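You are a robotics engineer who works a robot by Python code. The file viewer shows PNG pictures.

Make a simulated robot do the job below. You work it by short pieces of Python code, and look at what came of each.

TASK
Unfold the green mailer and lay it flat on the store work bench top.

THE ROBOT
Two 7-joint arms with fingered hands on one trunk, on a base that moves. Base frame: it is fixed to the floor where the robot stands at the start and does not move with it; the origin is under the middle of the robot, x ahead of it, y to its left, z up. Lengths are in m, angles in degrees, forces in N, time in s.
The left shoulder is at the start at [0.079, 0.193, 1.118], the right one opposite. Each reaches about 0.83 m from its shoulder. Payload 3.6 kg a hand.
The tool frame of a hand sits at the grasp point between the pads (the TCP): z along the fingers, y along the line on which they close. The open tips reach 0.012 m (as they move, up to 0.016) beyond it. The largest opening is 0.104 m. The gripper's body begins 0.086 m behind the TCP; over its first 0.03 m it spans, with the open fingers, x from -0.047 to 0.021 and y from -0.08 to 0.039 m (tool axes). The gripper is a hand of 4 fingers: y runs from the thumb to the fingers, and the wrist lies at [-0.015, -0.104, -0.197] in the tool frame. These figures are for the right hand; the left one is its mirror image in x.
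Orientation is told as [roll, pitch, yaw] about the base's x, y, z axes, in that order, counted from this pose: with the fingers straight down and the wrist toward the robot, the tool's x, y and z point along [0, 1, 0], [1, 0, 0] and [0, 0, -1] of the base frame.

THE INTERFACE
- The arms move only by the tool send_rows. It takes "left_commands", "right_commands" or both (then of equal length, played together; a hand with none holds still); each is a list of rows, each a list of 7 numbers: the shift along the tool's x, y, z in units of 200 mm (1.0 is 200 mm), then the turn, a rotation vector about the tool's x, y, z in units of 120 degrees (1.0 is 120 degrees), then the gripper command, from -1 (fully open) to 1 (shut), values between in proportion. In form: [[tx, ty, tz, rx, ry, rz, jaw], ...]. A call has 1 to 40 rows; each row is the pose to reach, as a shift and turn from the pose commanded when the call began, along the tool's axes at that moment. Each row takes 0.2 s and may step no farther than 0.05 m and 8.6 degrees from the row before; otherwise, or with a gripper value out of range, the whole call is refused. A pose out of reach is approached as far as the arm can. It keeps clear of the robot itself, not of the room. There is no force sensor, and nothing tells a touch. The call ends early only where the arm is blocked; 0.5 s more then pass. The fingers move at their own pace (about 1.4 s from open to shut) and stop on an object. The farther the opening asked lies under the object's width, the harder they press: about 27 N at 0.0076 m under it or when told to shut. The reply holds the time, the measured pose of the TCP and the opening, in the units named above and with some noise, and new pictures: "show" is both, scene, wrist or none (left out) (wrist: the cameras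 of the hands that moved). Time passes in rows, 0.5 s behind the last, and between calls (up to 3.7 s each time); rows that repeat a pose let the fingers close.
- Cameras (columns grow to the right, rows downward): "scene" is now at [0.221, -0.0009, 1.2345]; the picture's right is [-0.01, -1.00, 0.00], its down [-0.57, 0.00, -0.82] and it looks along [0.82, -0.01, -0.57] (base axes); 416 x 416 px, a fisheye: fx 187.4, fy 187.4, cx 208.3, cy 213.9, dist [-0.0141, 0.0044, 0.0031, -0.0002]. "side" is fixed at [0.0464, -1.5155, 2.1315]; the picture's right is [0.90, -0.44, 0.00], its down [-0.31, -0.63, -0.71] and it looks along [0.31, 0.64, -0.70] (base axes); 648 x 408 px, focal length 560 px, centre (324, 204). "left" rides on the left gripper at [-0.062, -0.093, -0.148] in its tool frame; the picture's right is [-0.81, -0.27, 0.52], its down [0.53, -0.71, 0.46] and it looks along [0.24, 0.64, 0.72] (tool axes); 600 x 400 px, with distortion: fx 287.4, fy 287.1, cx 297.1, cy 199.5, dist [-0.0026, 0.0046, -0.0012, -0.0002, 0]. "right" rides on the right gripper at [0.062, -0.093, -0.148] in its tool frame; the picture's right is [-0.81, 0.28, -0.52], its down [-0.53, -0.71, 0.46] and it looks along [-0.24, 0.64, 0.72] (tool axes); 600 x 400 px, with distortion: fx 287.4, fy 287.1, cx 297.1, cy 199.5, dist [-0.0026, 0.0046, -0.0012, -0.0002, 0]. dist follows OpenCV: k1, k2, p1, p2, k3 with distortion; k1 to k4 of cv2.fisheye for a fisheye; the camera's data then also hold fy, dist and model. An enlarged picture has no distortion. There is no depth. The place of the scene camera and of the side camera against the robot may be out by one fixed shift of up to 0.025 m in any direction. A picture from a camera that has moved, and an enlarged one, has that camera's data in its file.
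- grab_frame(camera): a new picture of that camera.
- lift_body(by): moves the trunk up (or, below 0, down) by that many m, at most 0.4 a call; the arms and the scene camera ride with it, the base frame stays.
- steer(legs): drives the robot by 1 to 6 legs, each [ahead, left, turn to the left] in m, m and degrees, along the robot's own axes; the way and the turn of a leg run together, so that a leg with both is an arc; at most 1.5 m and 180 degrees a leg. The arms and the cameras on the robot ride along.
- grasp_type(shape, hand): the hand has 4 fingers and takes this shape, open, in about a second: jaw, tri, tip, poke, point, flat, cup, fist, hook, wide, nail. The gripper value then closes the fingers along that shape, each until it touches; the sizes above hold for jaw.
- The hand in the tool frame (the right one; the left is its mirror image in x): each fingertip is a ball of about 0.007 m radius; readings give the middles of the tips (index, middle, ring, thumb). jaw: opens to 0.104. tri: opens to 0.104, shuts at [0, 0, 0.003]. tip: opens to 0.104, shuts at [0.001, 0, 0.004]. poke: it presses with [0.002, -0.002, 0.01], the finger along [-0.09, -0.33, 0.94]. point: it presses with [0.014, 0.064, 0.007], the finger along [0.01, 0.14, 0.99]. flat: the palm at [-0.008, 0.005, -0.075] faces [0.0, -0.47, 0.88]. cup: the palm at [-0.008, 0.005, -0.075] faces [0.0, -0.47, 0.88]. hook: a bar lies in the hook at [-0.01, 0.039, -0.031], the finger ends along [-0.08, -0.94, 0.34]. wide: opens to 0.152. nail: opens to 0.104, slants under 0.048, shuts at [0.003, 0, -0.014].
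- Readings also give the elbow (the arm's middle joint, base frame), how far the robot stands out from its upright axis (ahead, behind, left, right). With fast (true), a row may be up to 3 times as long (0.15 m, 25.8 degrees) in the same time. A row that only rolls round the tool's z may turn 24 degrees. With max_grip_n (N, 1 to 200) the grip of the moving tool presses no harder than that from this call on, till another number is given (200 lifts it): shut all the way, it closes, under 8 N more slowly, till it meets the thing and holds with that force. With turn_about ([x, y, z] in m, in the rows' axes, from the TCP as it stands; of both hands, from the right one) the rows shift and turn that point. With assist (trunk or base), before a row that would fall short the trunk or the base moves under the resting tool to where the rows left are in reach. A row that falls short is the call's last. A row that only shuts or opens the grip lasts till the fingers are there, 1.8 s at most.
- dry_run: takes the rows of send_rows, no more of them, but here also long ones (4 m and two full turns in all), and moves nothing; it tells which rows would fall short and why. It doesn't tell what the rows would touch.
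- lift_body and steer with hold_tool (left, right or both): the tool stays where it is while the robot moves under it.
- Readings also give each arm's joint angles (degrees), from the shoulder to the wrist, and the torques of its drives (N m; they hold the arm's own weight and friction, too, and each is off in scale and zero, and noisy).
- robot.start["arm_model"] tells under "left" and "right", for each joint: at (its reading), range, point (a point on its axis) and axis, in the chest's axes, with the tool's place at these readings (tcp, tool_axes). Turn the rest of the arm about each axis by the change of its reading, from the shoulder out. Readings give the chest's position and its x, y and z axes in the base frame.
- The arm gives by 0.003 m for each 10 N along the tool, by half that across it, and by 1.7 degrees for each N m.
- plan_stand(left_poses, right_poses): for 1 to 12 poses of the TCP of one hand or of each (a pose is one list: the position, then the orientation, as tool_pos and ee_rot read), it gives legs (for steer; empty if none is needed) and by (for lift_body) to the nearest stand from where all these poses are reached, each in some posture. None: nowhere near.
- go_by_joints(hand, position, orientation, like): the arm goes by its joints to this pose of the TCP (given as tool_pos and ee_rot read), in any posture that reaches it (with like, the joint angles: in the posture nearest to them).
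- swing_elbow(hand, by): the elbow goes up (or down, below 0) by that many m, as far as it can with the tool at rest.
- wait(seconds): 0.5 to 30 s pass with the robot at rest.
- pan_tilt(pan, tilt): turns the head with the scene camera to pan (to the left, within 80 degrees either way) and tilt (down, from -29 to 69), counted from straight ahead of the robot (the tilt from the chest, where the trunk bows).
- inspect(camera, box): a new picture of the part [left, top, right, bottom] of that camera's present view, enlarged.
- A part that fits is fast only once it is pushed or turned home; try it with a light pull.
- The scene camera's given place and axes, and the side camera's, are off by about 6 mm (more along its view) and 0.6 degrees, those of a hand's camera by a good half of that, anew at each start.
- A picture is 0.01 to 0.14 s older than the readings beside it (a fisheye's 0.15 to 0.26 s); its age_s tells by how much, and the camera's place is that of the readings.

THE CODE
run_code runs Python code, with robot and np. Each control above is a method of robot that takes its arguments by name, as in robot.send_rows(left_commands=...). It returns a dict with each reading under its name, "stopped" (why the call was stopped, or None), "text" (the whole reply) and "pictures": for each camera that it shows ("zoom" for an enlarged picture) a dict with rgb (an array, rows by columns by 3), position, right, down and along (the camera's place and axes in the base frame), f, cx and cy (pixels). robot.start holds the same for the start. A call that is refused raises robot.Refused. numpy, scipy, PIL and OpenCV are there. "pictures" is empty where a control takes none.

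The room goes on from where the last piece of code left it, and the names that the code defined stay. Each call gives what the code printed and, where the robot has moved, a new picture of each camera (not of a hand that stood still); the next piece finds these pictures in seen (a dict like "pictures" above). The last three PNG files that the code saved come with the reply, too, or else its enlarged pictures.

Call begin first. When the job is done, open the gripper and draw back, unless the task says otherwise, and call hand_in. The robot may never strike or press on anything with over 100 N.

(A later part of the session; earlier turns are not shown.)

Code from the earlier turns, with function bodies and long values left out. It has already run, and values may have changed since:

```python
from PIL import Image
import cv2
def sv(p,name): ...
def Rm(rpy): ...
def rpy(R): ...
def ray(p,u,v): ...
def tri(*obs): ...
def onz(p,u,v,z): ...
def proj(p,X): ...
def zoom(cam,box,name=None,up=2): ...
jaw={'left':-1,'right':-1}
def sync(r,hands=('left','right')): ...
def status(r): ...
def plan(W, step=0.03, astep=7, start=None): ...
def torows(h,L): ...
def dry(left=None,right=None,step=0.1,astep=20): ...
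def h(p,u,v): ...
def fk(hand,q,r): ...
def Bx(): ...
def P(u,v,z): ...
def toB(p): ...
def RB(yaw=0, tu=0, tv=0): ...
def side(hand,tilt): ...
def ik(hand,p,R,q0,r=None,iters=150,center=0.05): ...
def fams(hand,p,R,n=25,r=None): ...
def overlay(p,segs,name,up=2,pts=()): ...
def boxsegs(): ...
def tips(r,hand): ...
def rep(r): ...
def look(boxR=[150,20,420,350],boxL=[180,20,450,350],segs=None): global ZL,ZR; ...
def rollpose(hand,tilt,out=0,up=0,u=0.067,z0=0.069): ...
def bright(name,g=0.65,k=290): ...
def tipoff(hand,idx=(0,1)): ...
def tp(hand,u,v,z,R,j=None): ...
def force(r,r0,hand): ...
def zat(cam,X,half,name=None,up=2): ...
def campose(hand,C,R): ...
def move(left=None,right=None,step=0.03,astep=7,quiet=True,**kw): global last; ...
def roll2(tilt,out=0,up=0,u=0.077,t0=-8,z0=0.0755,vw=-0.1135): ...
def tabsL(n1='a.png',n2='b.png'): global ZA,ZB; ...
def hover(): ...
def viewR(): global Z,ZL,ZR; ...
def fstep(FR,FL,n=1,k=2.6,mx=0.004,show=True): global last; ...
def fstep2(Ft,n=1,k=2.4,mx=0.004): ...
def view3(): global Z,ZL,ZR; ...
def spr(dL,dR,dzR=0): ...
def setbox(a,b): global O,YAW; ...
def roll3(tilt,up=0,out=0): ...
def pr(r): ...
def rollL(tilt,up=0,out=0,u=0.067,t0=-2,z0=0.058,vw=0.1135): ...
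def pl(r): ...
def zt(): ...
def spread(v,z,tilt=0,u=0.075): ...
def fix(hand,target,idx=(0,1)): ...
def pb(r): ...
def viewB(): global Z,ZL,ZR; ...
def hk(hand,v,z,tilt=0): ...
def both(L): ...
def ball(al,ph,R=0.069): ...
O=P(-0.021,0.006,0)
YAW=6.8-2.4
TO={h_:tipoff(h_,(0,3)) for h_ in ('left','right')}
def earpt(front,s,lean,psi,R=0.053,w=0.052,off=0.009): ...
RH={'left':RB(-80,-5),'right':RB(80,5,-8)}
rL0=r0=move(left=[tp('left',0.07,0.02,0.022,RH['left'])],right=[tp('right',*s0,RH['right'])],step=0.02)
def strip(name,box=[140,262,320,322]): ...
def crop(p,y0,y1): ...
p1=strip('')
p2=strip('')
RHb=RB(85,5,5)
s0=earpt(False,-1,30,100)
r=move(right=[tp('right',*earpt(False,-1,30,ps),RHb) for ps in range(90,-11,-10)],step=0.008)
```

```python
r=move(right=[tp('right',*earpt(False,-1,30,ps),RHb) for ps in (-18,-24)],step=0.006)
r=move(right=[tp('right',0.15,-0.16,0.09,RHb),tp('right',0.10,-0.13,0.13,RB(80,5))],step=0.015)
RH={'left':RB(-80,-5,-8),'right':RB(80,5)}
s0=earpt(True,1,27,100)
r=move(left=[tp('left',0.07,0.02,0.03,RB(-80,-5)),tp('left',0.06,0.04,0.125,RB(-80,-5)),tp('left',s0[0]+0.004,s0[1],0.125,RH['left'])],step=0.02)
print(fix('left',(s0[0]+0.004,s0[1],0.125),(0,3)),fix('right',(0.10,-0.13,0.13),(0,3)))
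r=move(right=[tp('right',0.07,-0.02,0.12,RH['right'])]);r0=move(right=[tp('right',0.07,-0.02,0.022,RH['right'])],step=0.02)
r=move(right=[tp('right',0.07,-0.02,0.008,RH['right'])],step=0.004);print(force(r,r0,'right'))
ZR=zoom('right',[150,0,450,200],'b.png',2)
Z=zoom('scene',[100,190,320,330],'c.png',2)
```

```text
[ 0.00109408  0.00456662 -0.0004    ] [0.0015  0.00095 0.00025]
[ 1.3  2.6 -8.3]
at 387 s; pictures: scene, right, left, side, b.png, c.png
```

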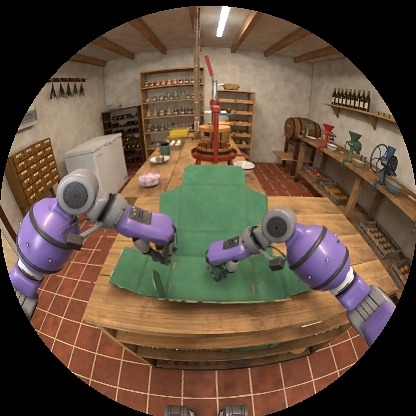

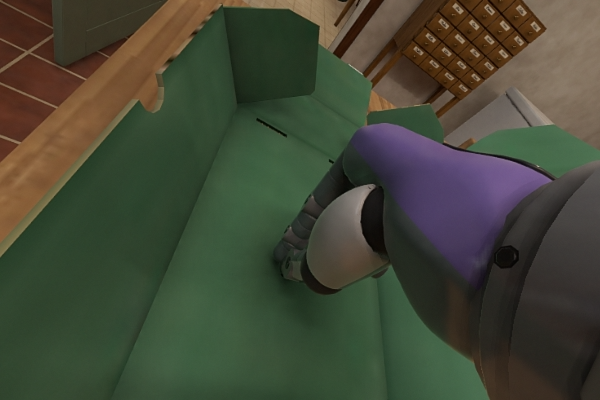

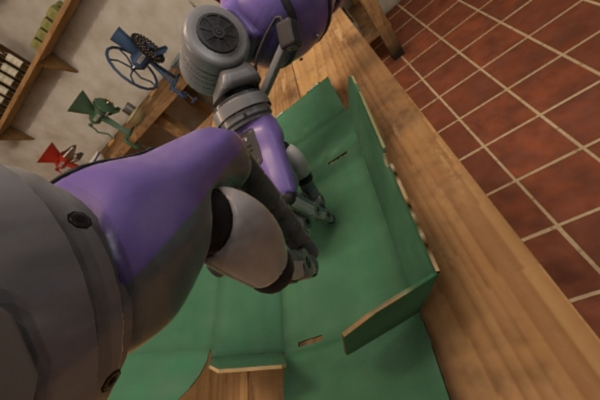

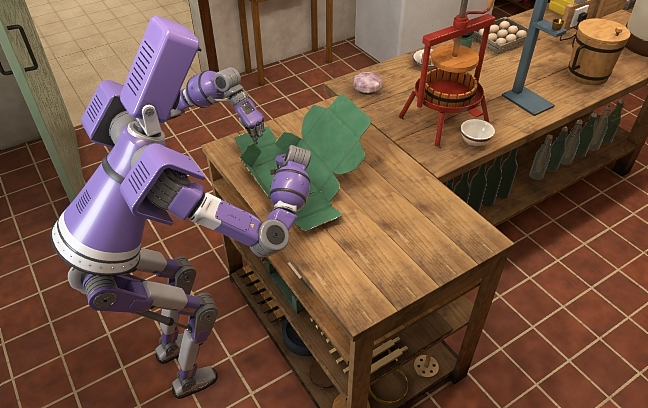

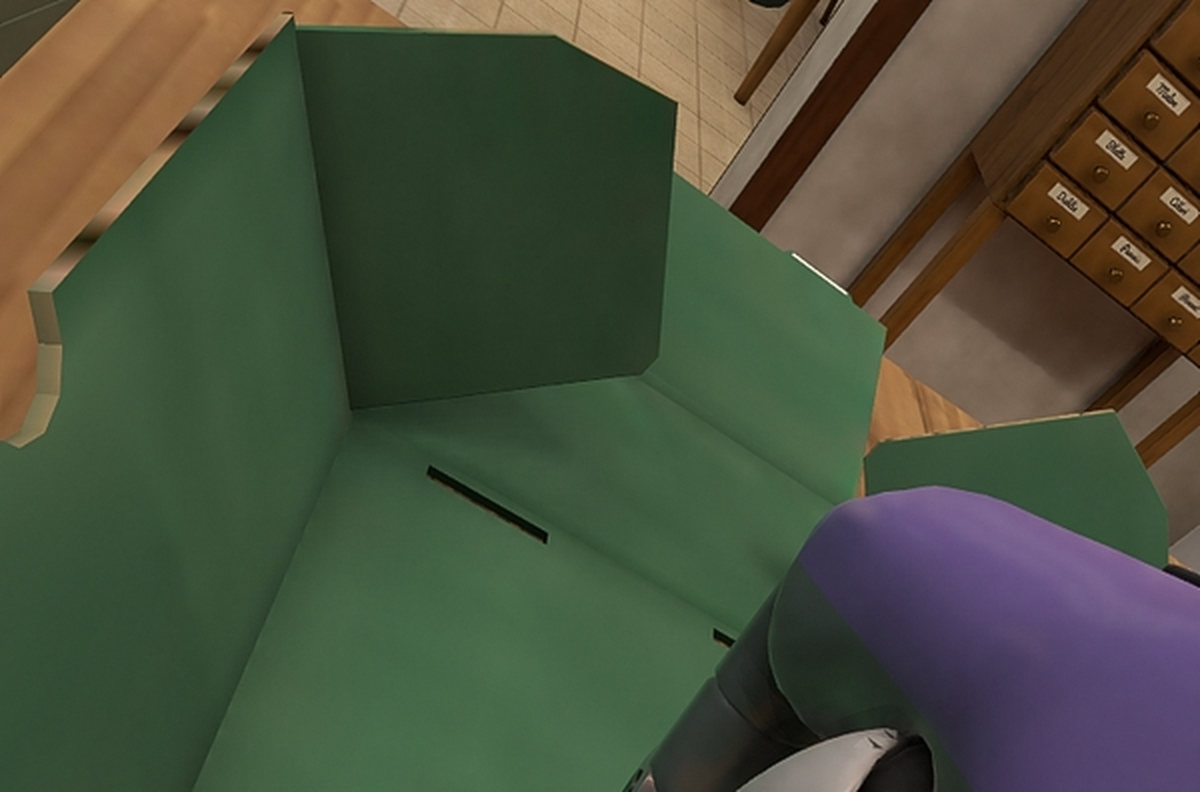

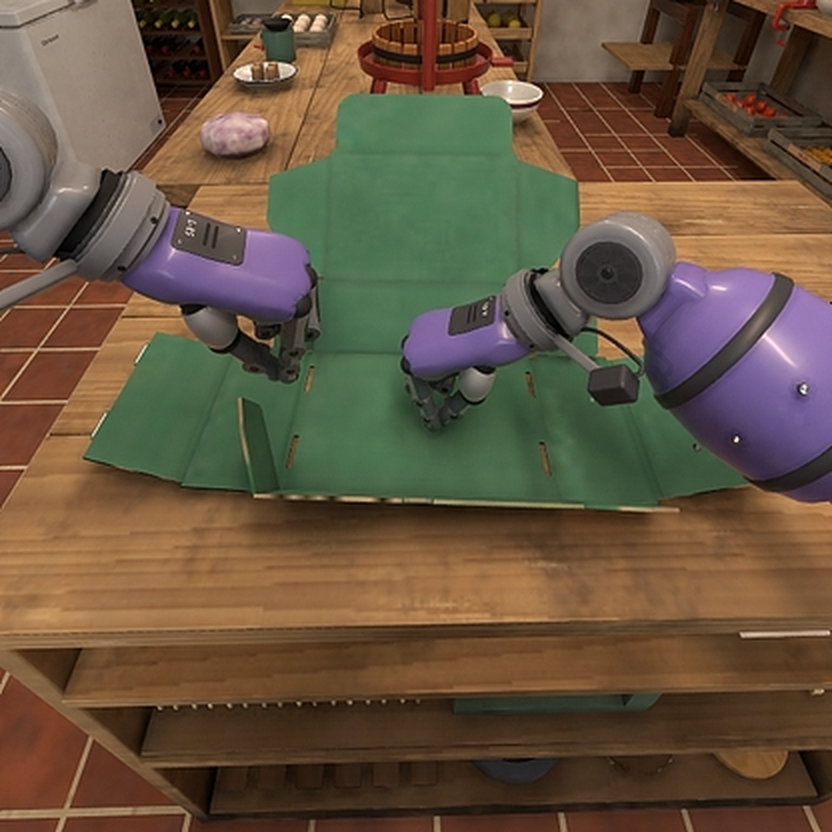

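```python
r=move(left=[tp('left',s0[0]+0.004,s0[1],s0[2],RH['left'])],step=0.02)
r=move(left=[tp('left',*earpt(True,1,27,ps),RH['left']) for ps in range(90,-1,-10)]+[tp('left',*earpt(True,1,27,-10),RH['left']),tp('left',*earpt(True,1,27,-18),RH['left'])],step=0.008)
p1=zoom('scene',[105,262,285,322])
r=move(left=[tp('left',*earpt(True,1,27,ps),RH['left']) for ps in (0,25)]+[tp('left',0.04,0.14,0.125,RB(-80,-5))],step=0.012);r=robot.wait(seconds=0.5)
p2=zoom('scene',[105,262,285,322])
Image.fromarray(np.vstack([crop(p1,130,290),crop(p2,130,290)])).save('a.png')
ZR=zoom('right',[300,50,540,210],'b.png',2);ZL=zoom('left',[100,150,450,400],'c.png',2)
```

```text
at 396 s; pictures: scene, left, side, a.png, b.png, c.png
```

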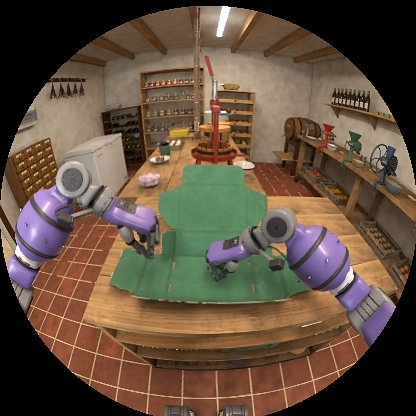

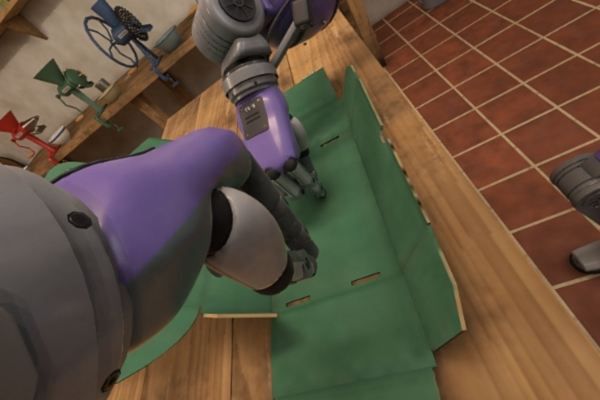

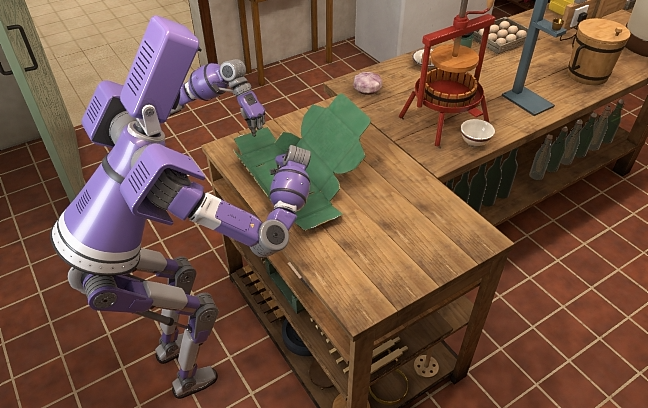

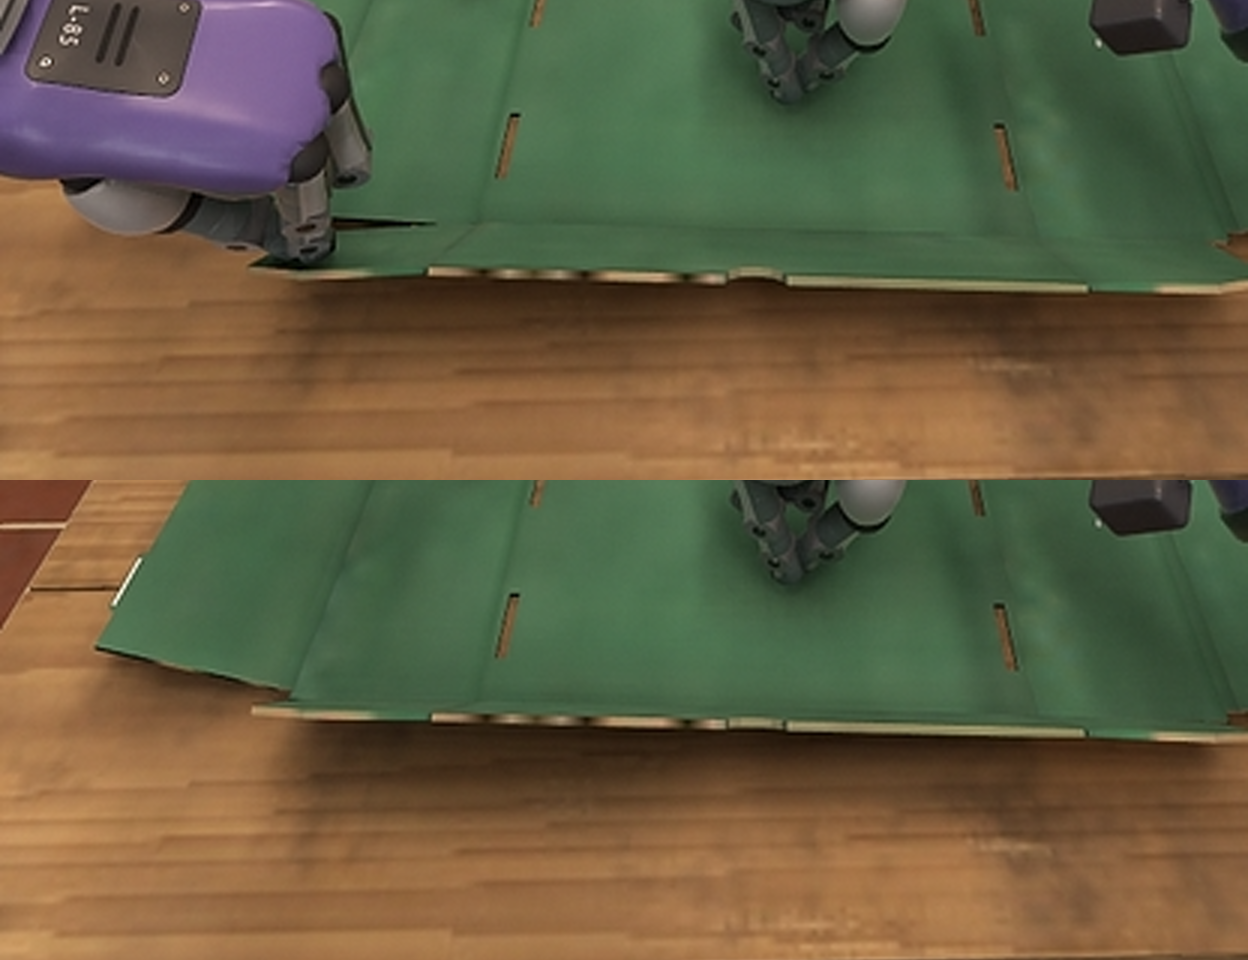

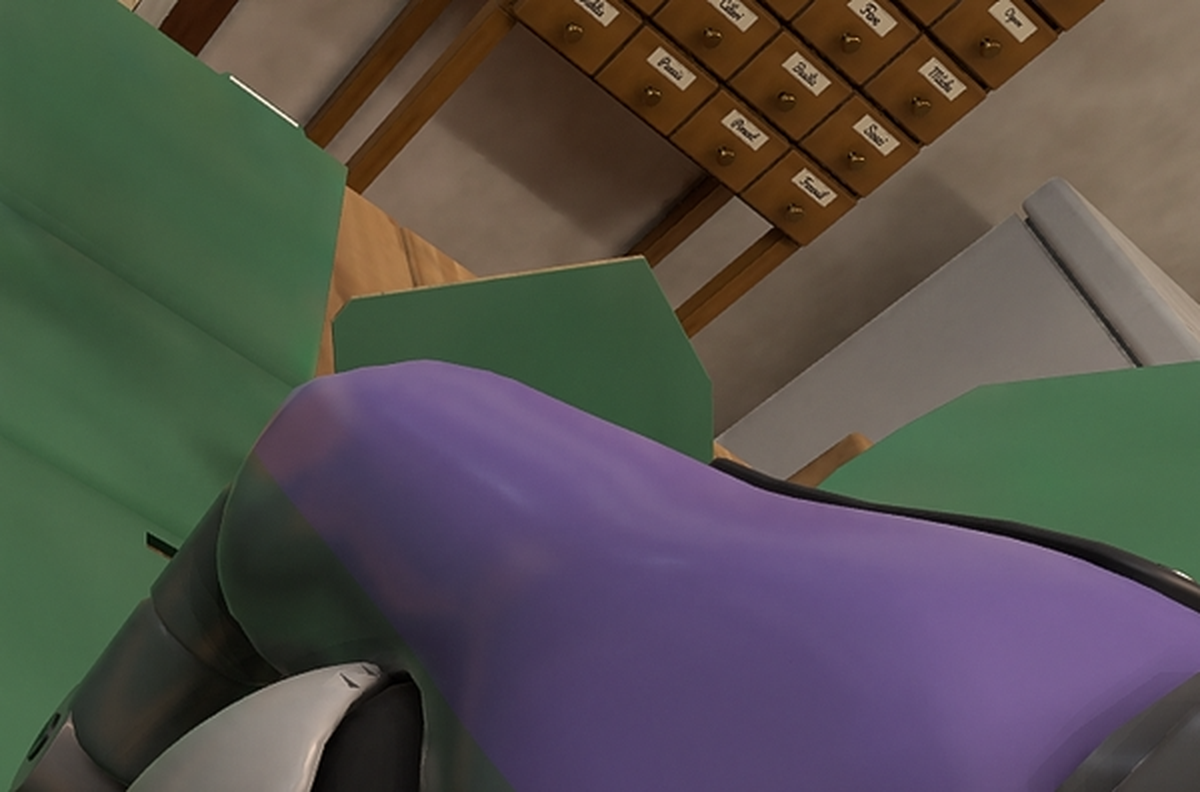

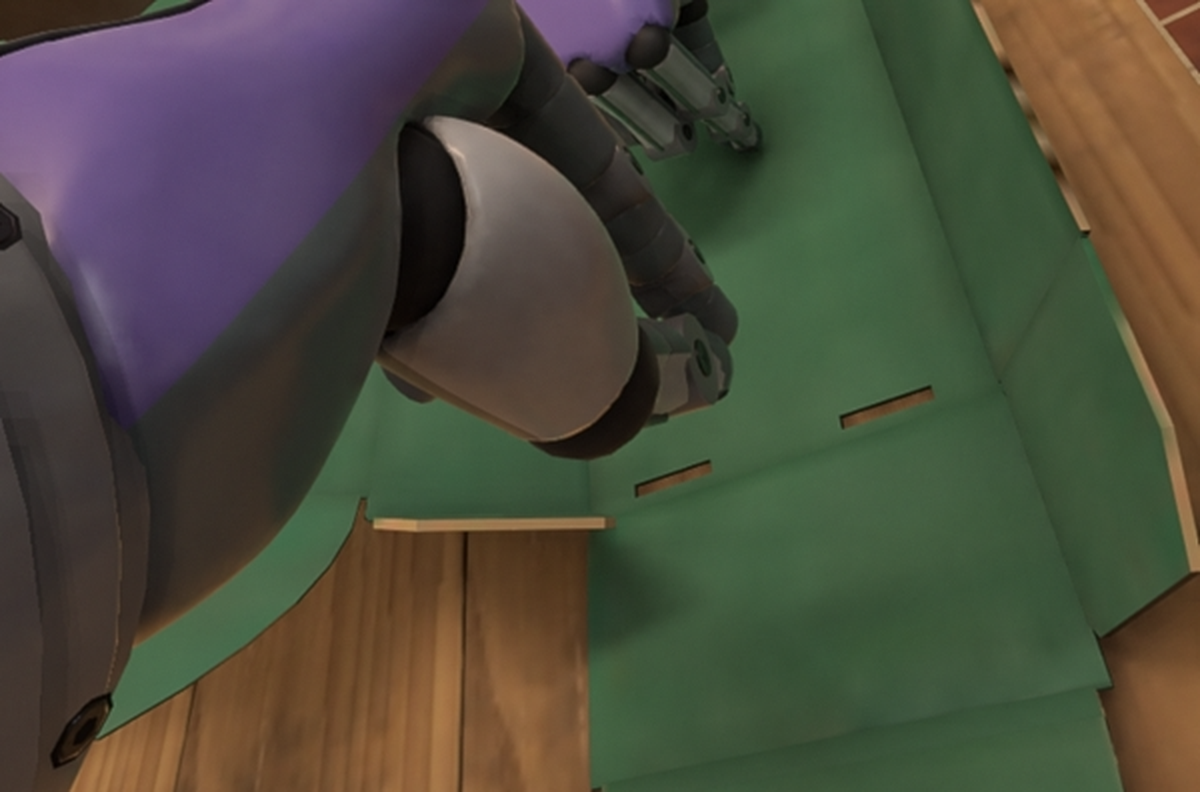

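```python
print(O,YAW,TO,jaw)
r=robot.wait(seconds=0.5)
print(r['text'])
```

```text
[ 0.4757092  -0.13426491  0.8205    ] 4.4 {'left': array([-0.0009, -0.0033,  0.004 ]), 'right': array([ 0.00095, -0.0024 ,  0.00405])} {'left': 1.0, 'right': 1.0}
t: 396.7
left_tool_pos: [0.505, 0.0064, 0.9499]
left_ee_rot: [-0.8, -4.6, -75.8]
left_finger_gap: 0.0
left_shape: tip
left_fingertips: [[-0.0019, 0.0024, 0.004], [0.0101, -0.0019, -0.0573], [0.0249, -0.004, -0.0661], [0.0031, -0.0059, 0.0018]]
left_joint angles: [82.3, 43.1, -34.1, 106.9, 93.1, -87.3, -31.9]
left_joint torques: [19.44, 4.11, 5.86, 1.21, 0.24, 0.64, 0.05]
left_elbow: [0.2733, 0.2592, 0.993]
right_tool_pos: [0.5457, -0.1476, 0.8336]
right_ee_rot: [0.8, -4.9, 84.5]
right_finger_gap: 0.0001
right_shape: tip
right_fingertips: [[0.0013, 0.0011, 0.0032], [-0.009, -0.0026, -0.0586], [-0.0259, -0.0038, -0.0658], [-0.0046, -0.0041, 0.0032]]
right_joint angles: [75.3, 32.9, -45.2, 100.5, 76.4, -72.9, -31.1]
right_joint torques: [11.56, 2.14, 3.75, 1.7, -0.18, 0.29, -0.03]
right_elbow: [0.3654, -0.4773, 0.943]
trunk travel left (down, up): [-0.359, 0.177]
robot x, y, heading: [0.042, -0.1682, 6.4]
stands out: [0.55, 0.271, 0.473, 0.422]
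chest position: [0.1039, -0.1593, 1.1364]
chest axes: [[0.8514, 0.0985, -0.5152], [-0.1148, 0.9934, 0.0001], [0.5118, 0.0591, 0.857]]
head pan, tilt: [-0.5, 34.7]
at 397 s; pictures: scene, side
```

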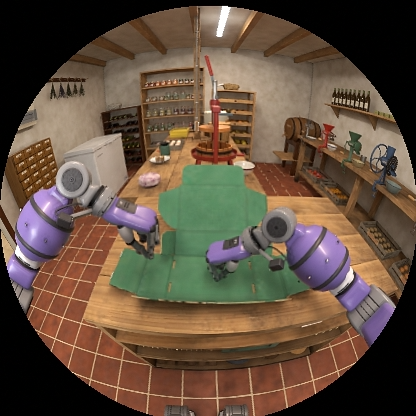

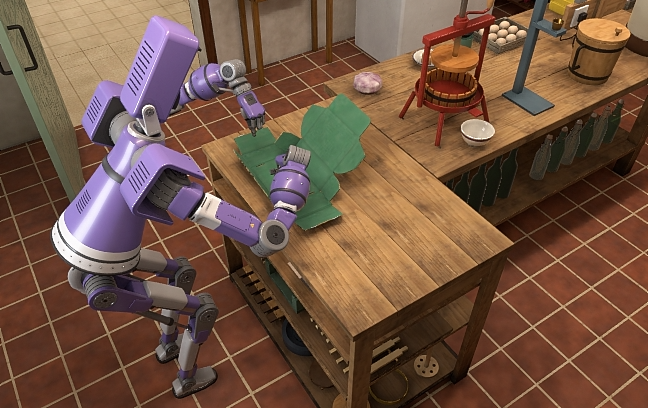

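```python
last=r
z1=zoom('scene',[100,150,320,320],'a.png',2)
z2=zoom('side',[210,80,390,240],'b.png',2)
p=robot.grab_frame(camera='left')['pictures']['left'];PL=p
Image.fromarray(cv2.resize(p['rgb'],None,fx=2,fy=2,interpolation=cv2.INTER_CUBIC)).save('c.png')
for psi in (110,100,70,40,10,-10): print(psi,earpt(False,1,50,psi).round(3))
```

```text
110 [0.161 0.087 0.071]
100 [0.158 0.096 0.074]
70 [0.157 0.124 0.076]
40 [0.165 0.149 0.067]
10 [0.179 0.165 0.049]
-10 [0.191 0.168 0.035]
at 397 s; pictures: a.png, b.png, c.png
```

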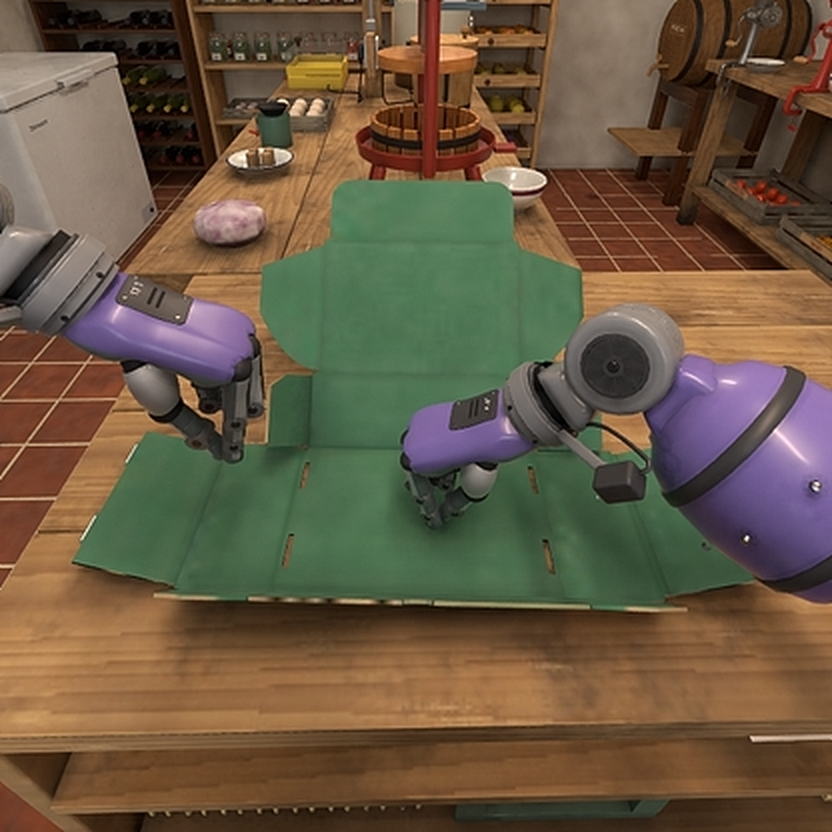

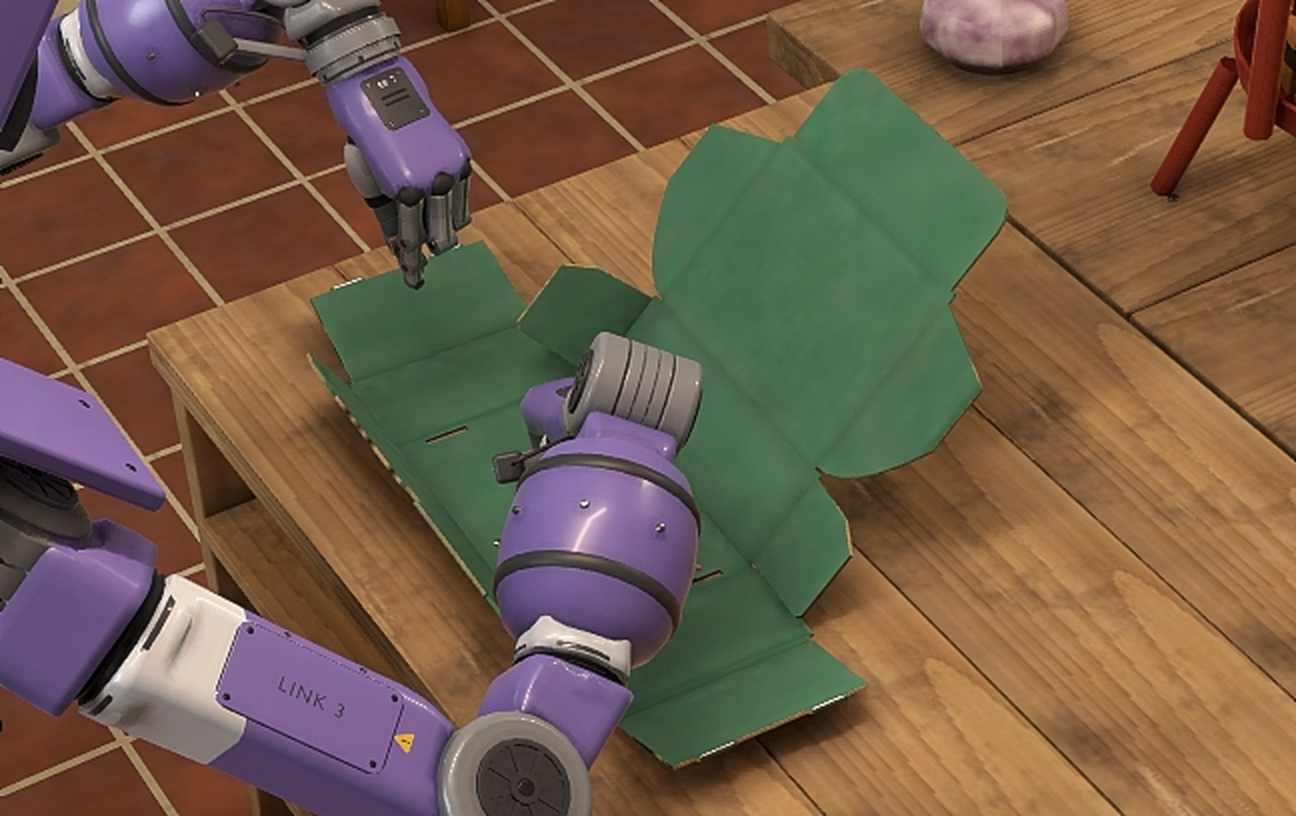

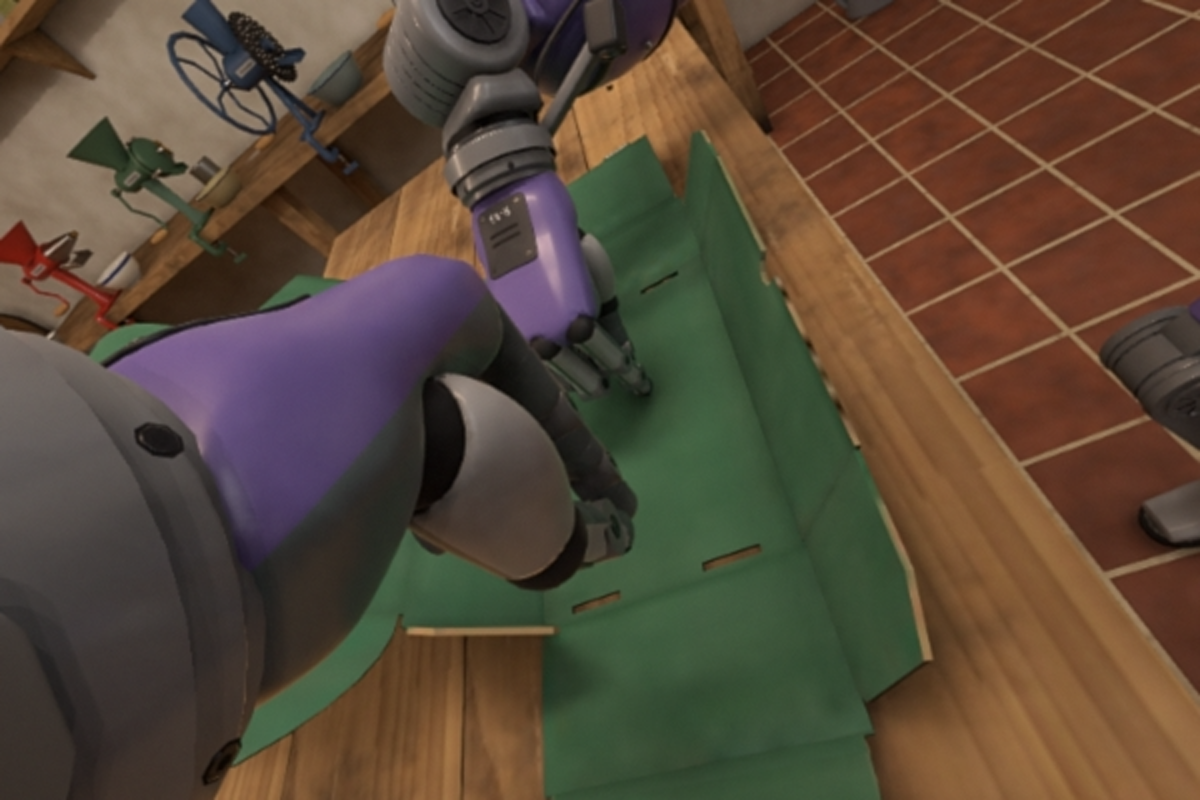

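```python
R=RB(-85,-5,5)
p0=earpt(False,1,50,100)
wps=[tp('left',0.11,0.10,0.13,R),tp('left',p0[0]-0.01,p0[1],p0[2]+0.03,R),tp('left',*p0,R)]
sw=[tp('left',*earpt(False,1,50,psi),R) for psi in range(90,-11,-10)]
d=dry(left=wps+sw)
r0=last
r=move(left=wps,step=0.02);print(force(r,r0,'left'),tips(r,'left')[[0,3]]);r0=r
zat('side',P(0.15,0.1,0.05),70,'a.png',2)
```

```text
every row is in reach
left fingertips at the last pose, as now bent (base frame): [[0.653, 0.043, 0.855], [0.668, 0.054, 0.916], [0.684, 0.059, 0.922], [0.657, 0.052, 0.856]]
[-1.1  0.1  3.7] [[0.1583 0.0905 0.0734]
 [0.1627 0.0993 0.0745]]
at 399 s; pictures: scene, left, side, a.png
```

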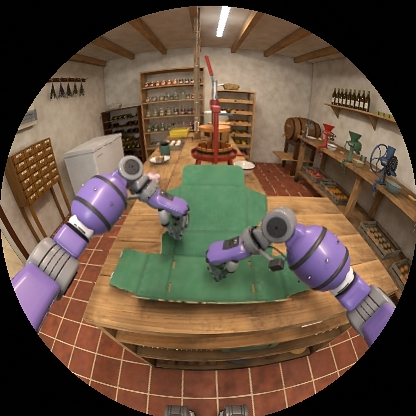

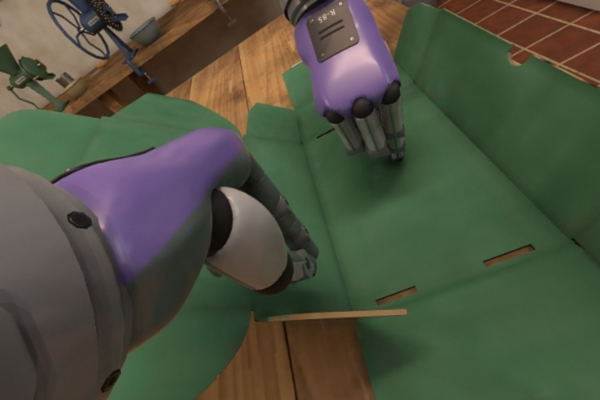

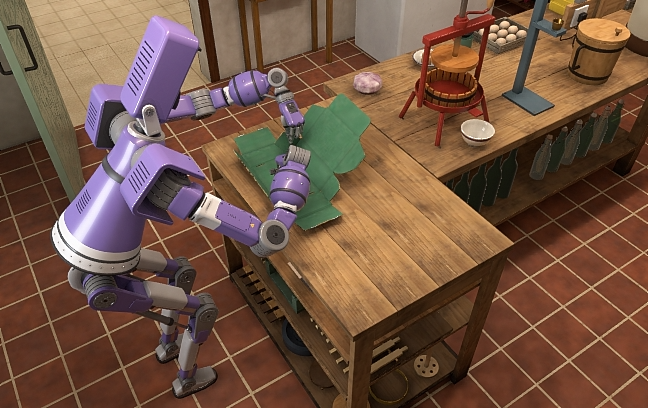

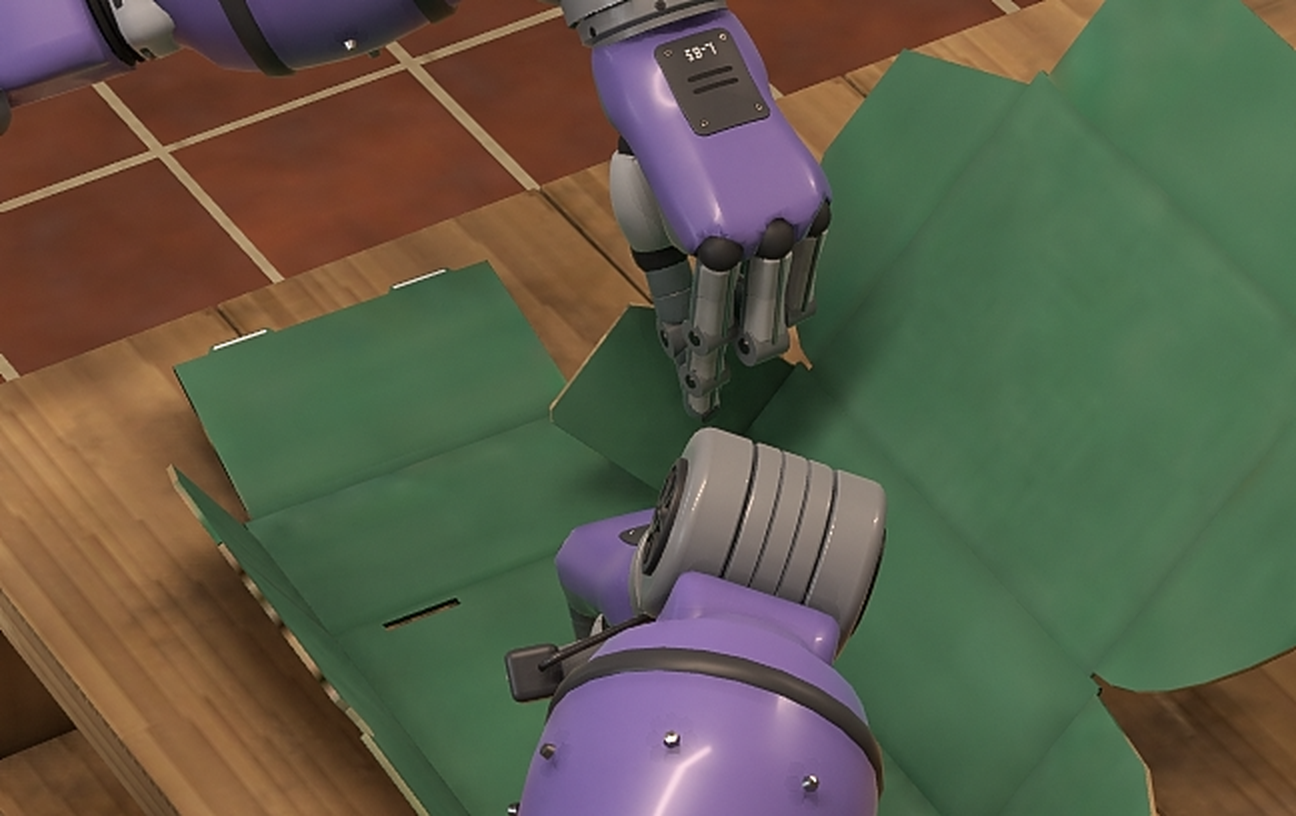

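```python
r=move(left=sw[:6],step=0.02);print(force(r,r0,'left'),tips(r,'left')[[0,3]])
r=move(left=sw[6:],step=0.02);print(force(r,r0,'left'),tips(r,'left')[[0,3]])
zat('side',P(0.15,0.1,0.05),70,'a.png',2)
```

```text
[-0.7  1.2  0.3] [[0.1646 0.1437 0.0671]
 [0.169  0.1526 0.0682]]
[-0.5  0.1 -0.9] [[0.1904 0.1624 0.0347]
 [0.1948 0.1713 0.0358]]
at 402 s; pictures: scene, left, side, a.png
```

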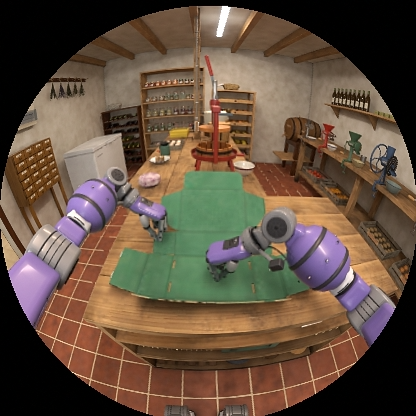

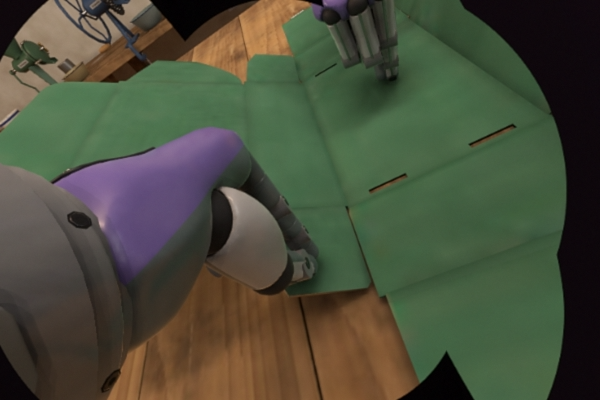

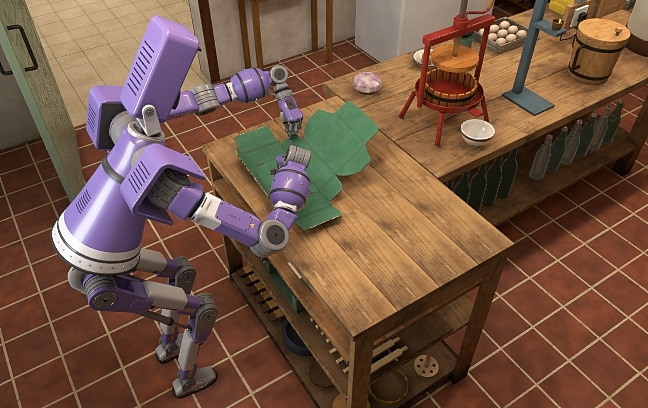

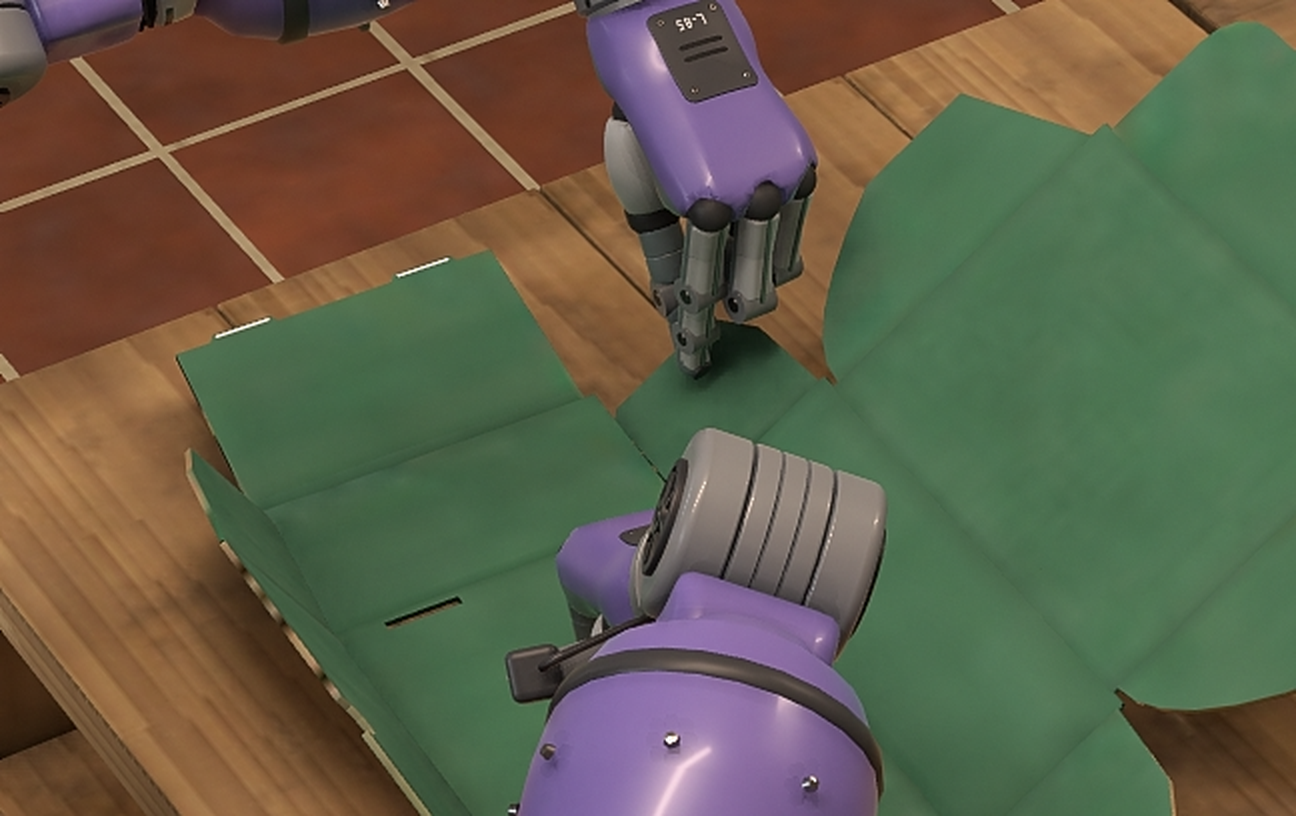

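```python
r=move(left=[tp('left',0.197,0.166,0.026,R),tp('left',0.202,0.165,0.017,R)],step=0.01);print(force(r,r0,'left'),tips(r,'left')[[0,3]])
r=move(left=[tp('left',0.203,0.165,0.0105,R)],step=0.01);print(force(r,r0,'left'),tips(r,'left')[[0,3]])
zat('side',P(0.2,0.0,0.03),95,'a.png',2)
```

```text
[-2.1  0.7  0.6] [[0.2007 0.1596 0.0174]
 [0.2051 0.1685 0.0185]]
[-3.6  0.8 -0. ] [[0.2    0.1589 0.0104]
 [0.2044 0.1677 0.0115]]
at 404 s; pictures: scene, left, side, a.png
```

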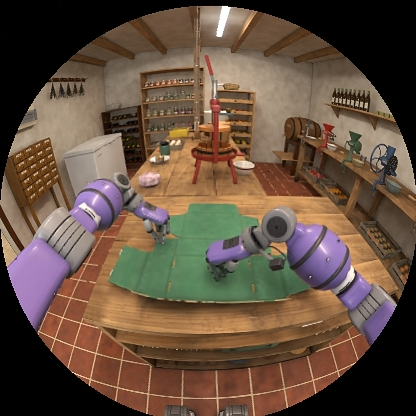

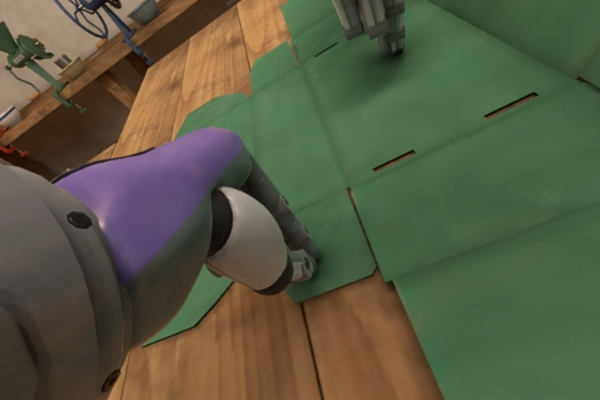

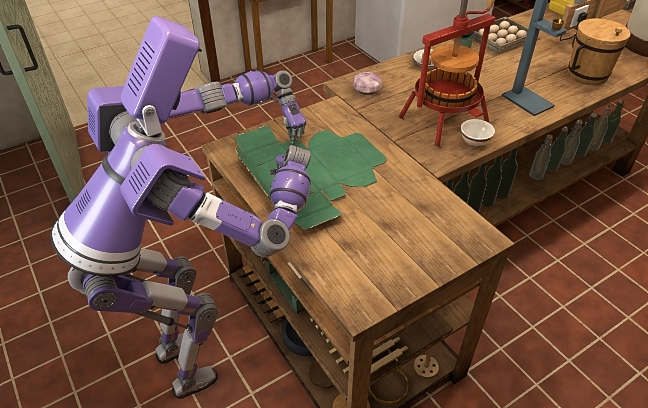

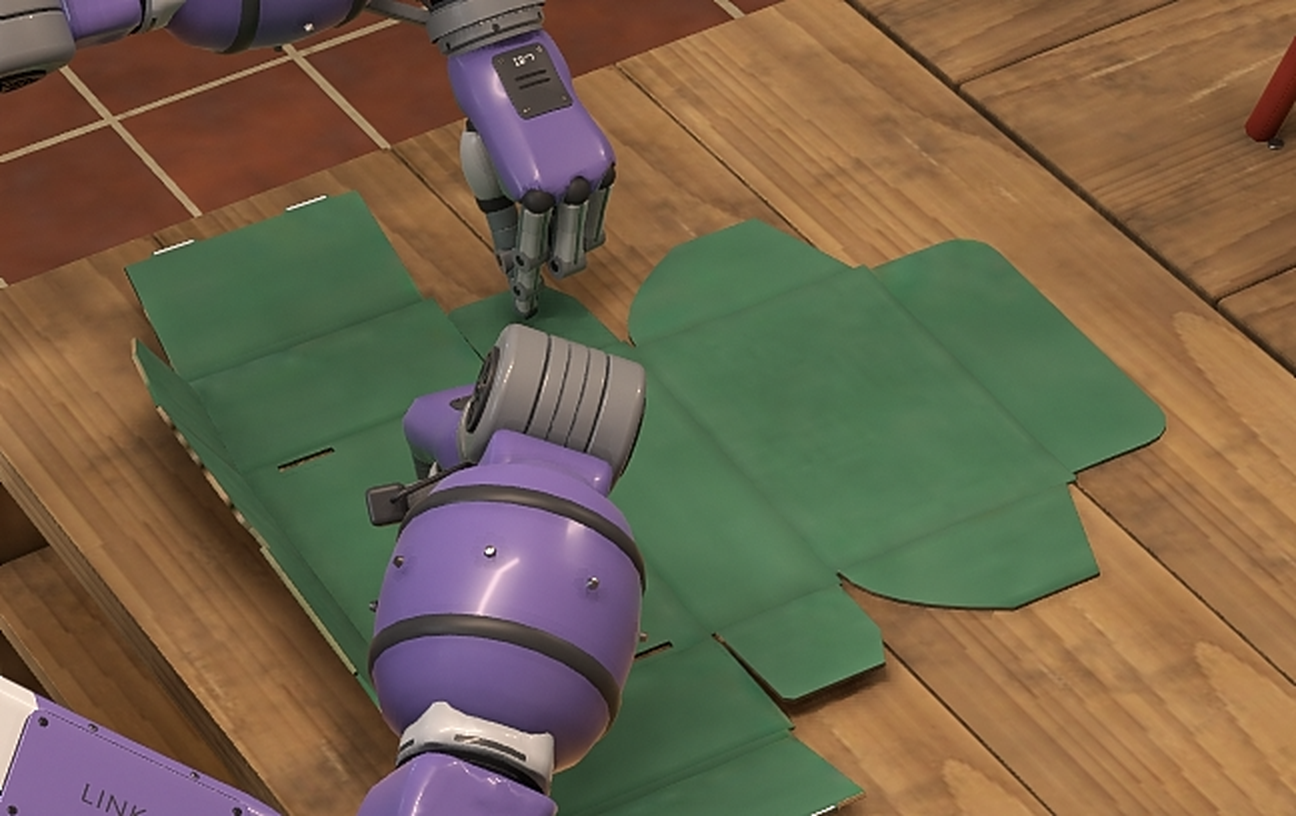

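```python
r=move(left=[tp('left',0.201,0.165,0.007,R)],step=0.01);print(force(r,r0,'left'),tips(r,'left')[[0,3]])
robot.wait(seconds=1.5)
r=move(left=[tp('left',0.20,0.165,0.03,R),tp('left',0.205,0.06,0.03,R)],step=0.03);r1=r
zat('side',P(0.2,0.0,0.03),95,'a.png',2)
r=move(left=[tp('left',0.21,0.06,0.015,R),tp('left',0.21,0.06,0.007,R)],step=0.008);print(force(r,r1,'left'),tips(r,'left')[[0,3]])
robot.wait(seconds=2)
zat('side',P(0.2,0.0,0.03),95,'b.png',2)
```

```text
[-2.8 -0.8 -6.9] [[0.2    0.1592 0.0101]
 [0.2045 0.1676 0.0103]]
EXTRA {'left hand out of reach, approached as far as the arm can': 'row 2 (row 2: the arm is stretched; short by 0.004 m and 0.0 degrees)'}
SHORT/STOP None
t 408.4 stopped None
left [ 0.6794 -0.061   0.8427] [ -5.5  -4.4 -80.3] gap 0.0 err [0. 0. 0.] q [108.0, 0.0, -45.5, 11.2, 86.2, -83.2, -81.8]
right [ 0.5452 -0.1475  0.8345] [ 0.7 -4.8 84.5] gap 0.0001 err [-3.  -0.6  1.8] q [76.0, 33.5, -46.3, 100.6, 76.9, -72.2, -30.8]
[-0.6  0.8 -0.1] [[0.2067 0.0545 0.0186]
 [0.2114 0.0638 0.019 ]]
at 410 s; pictures: scene, left, side, a.png, b.png
```

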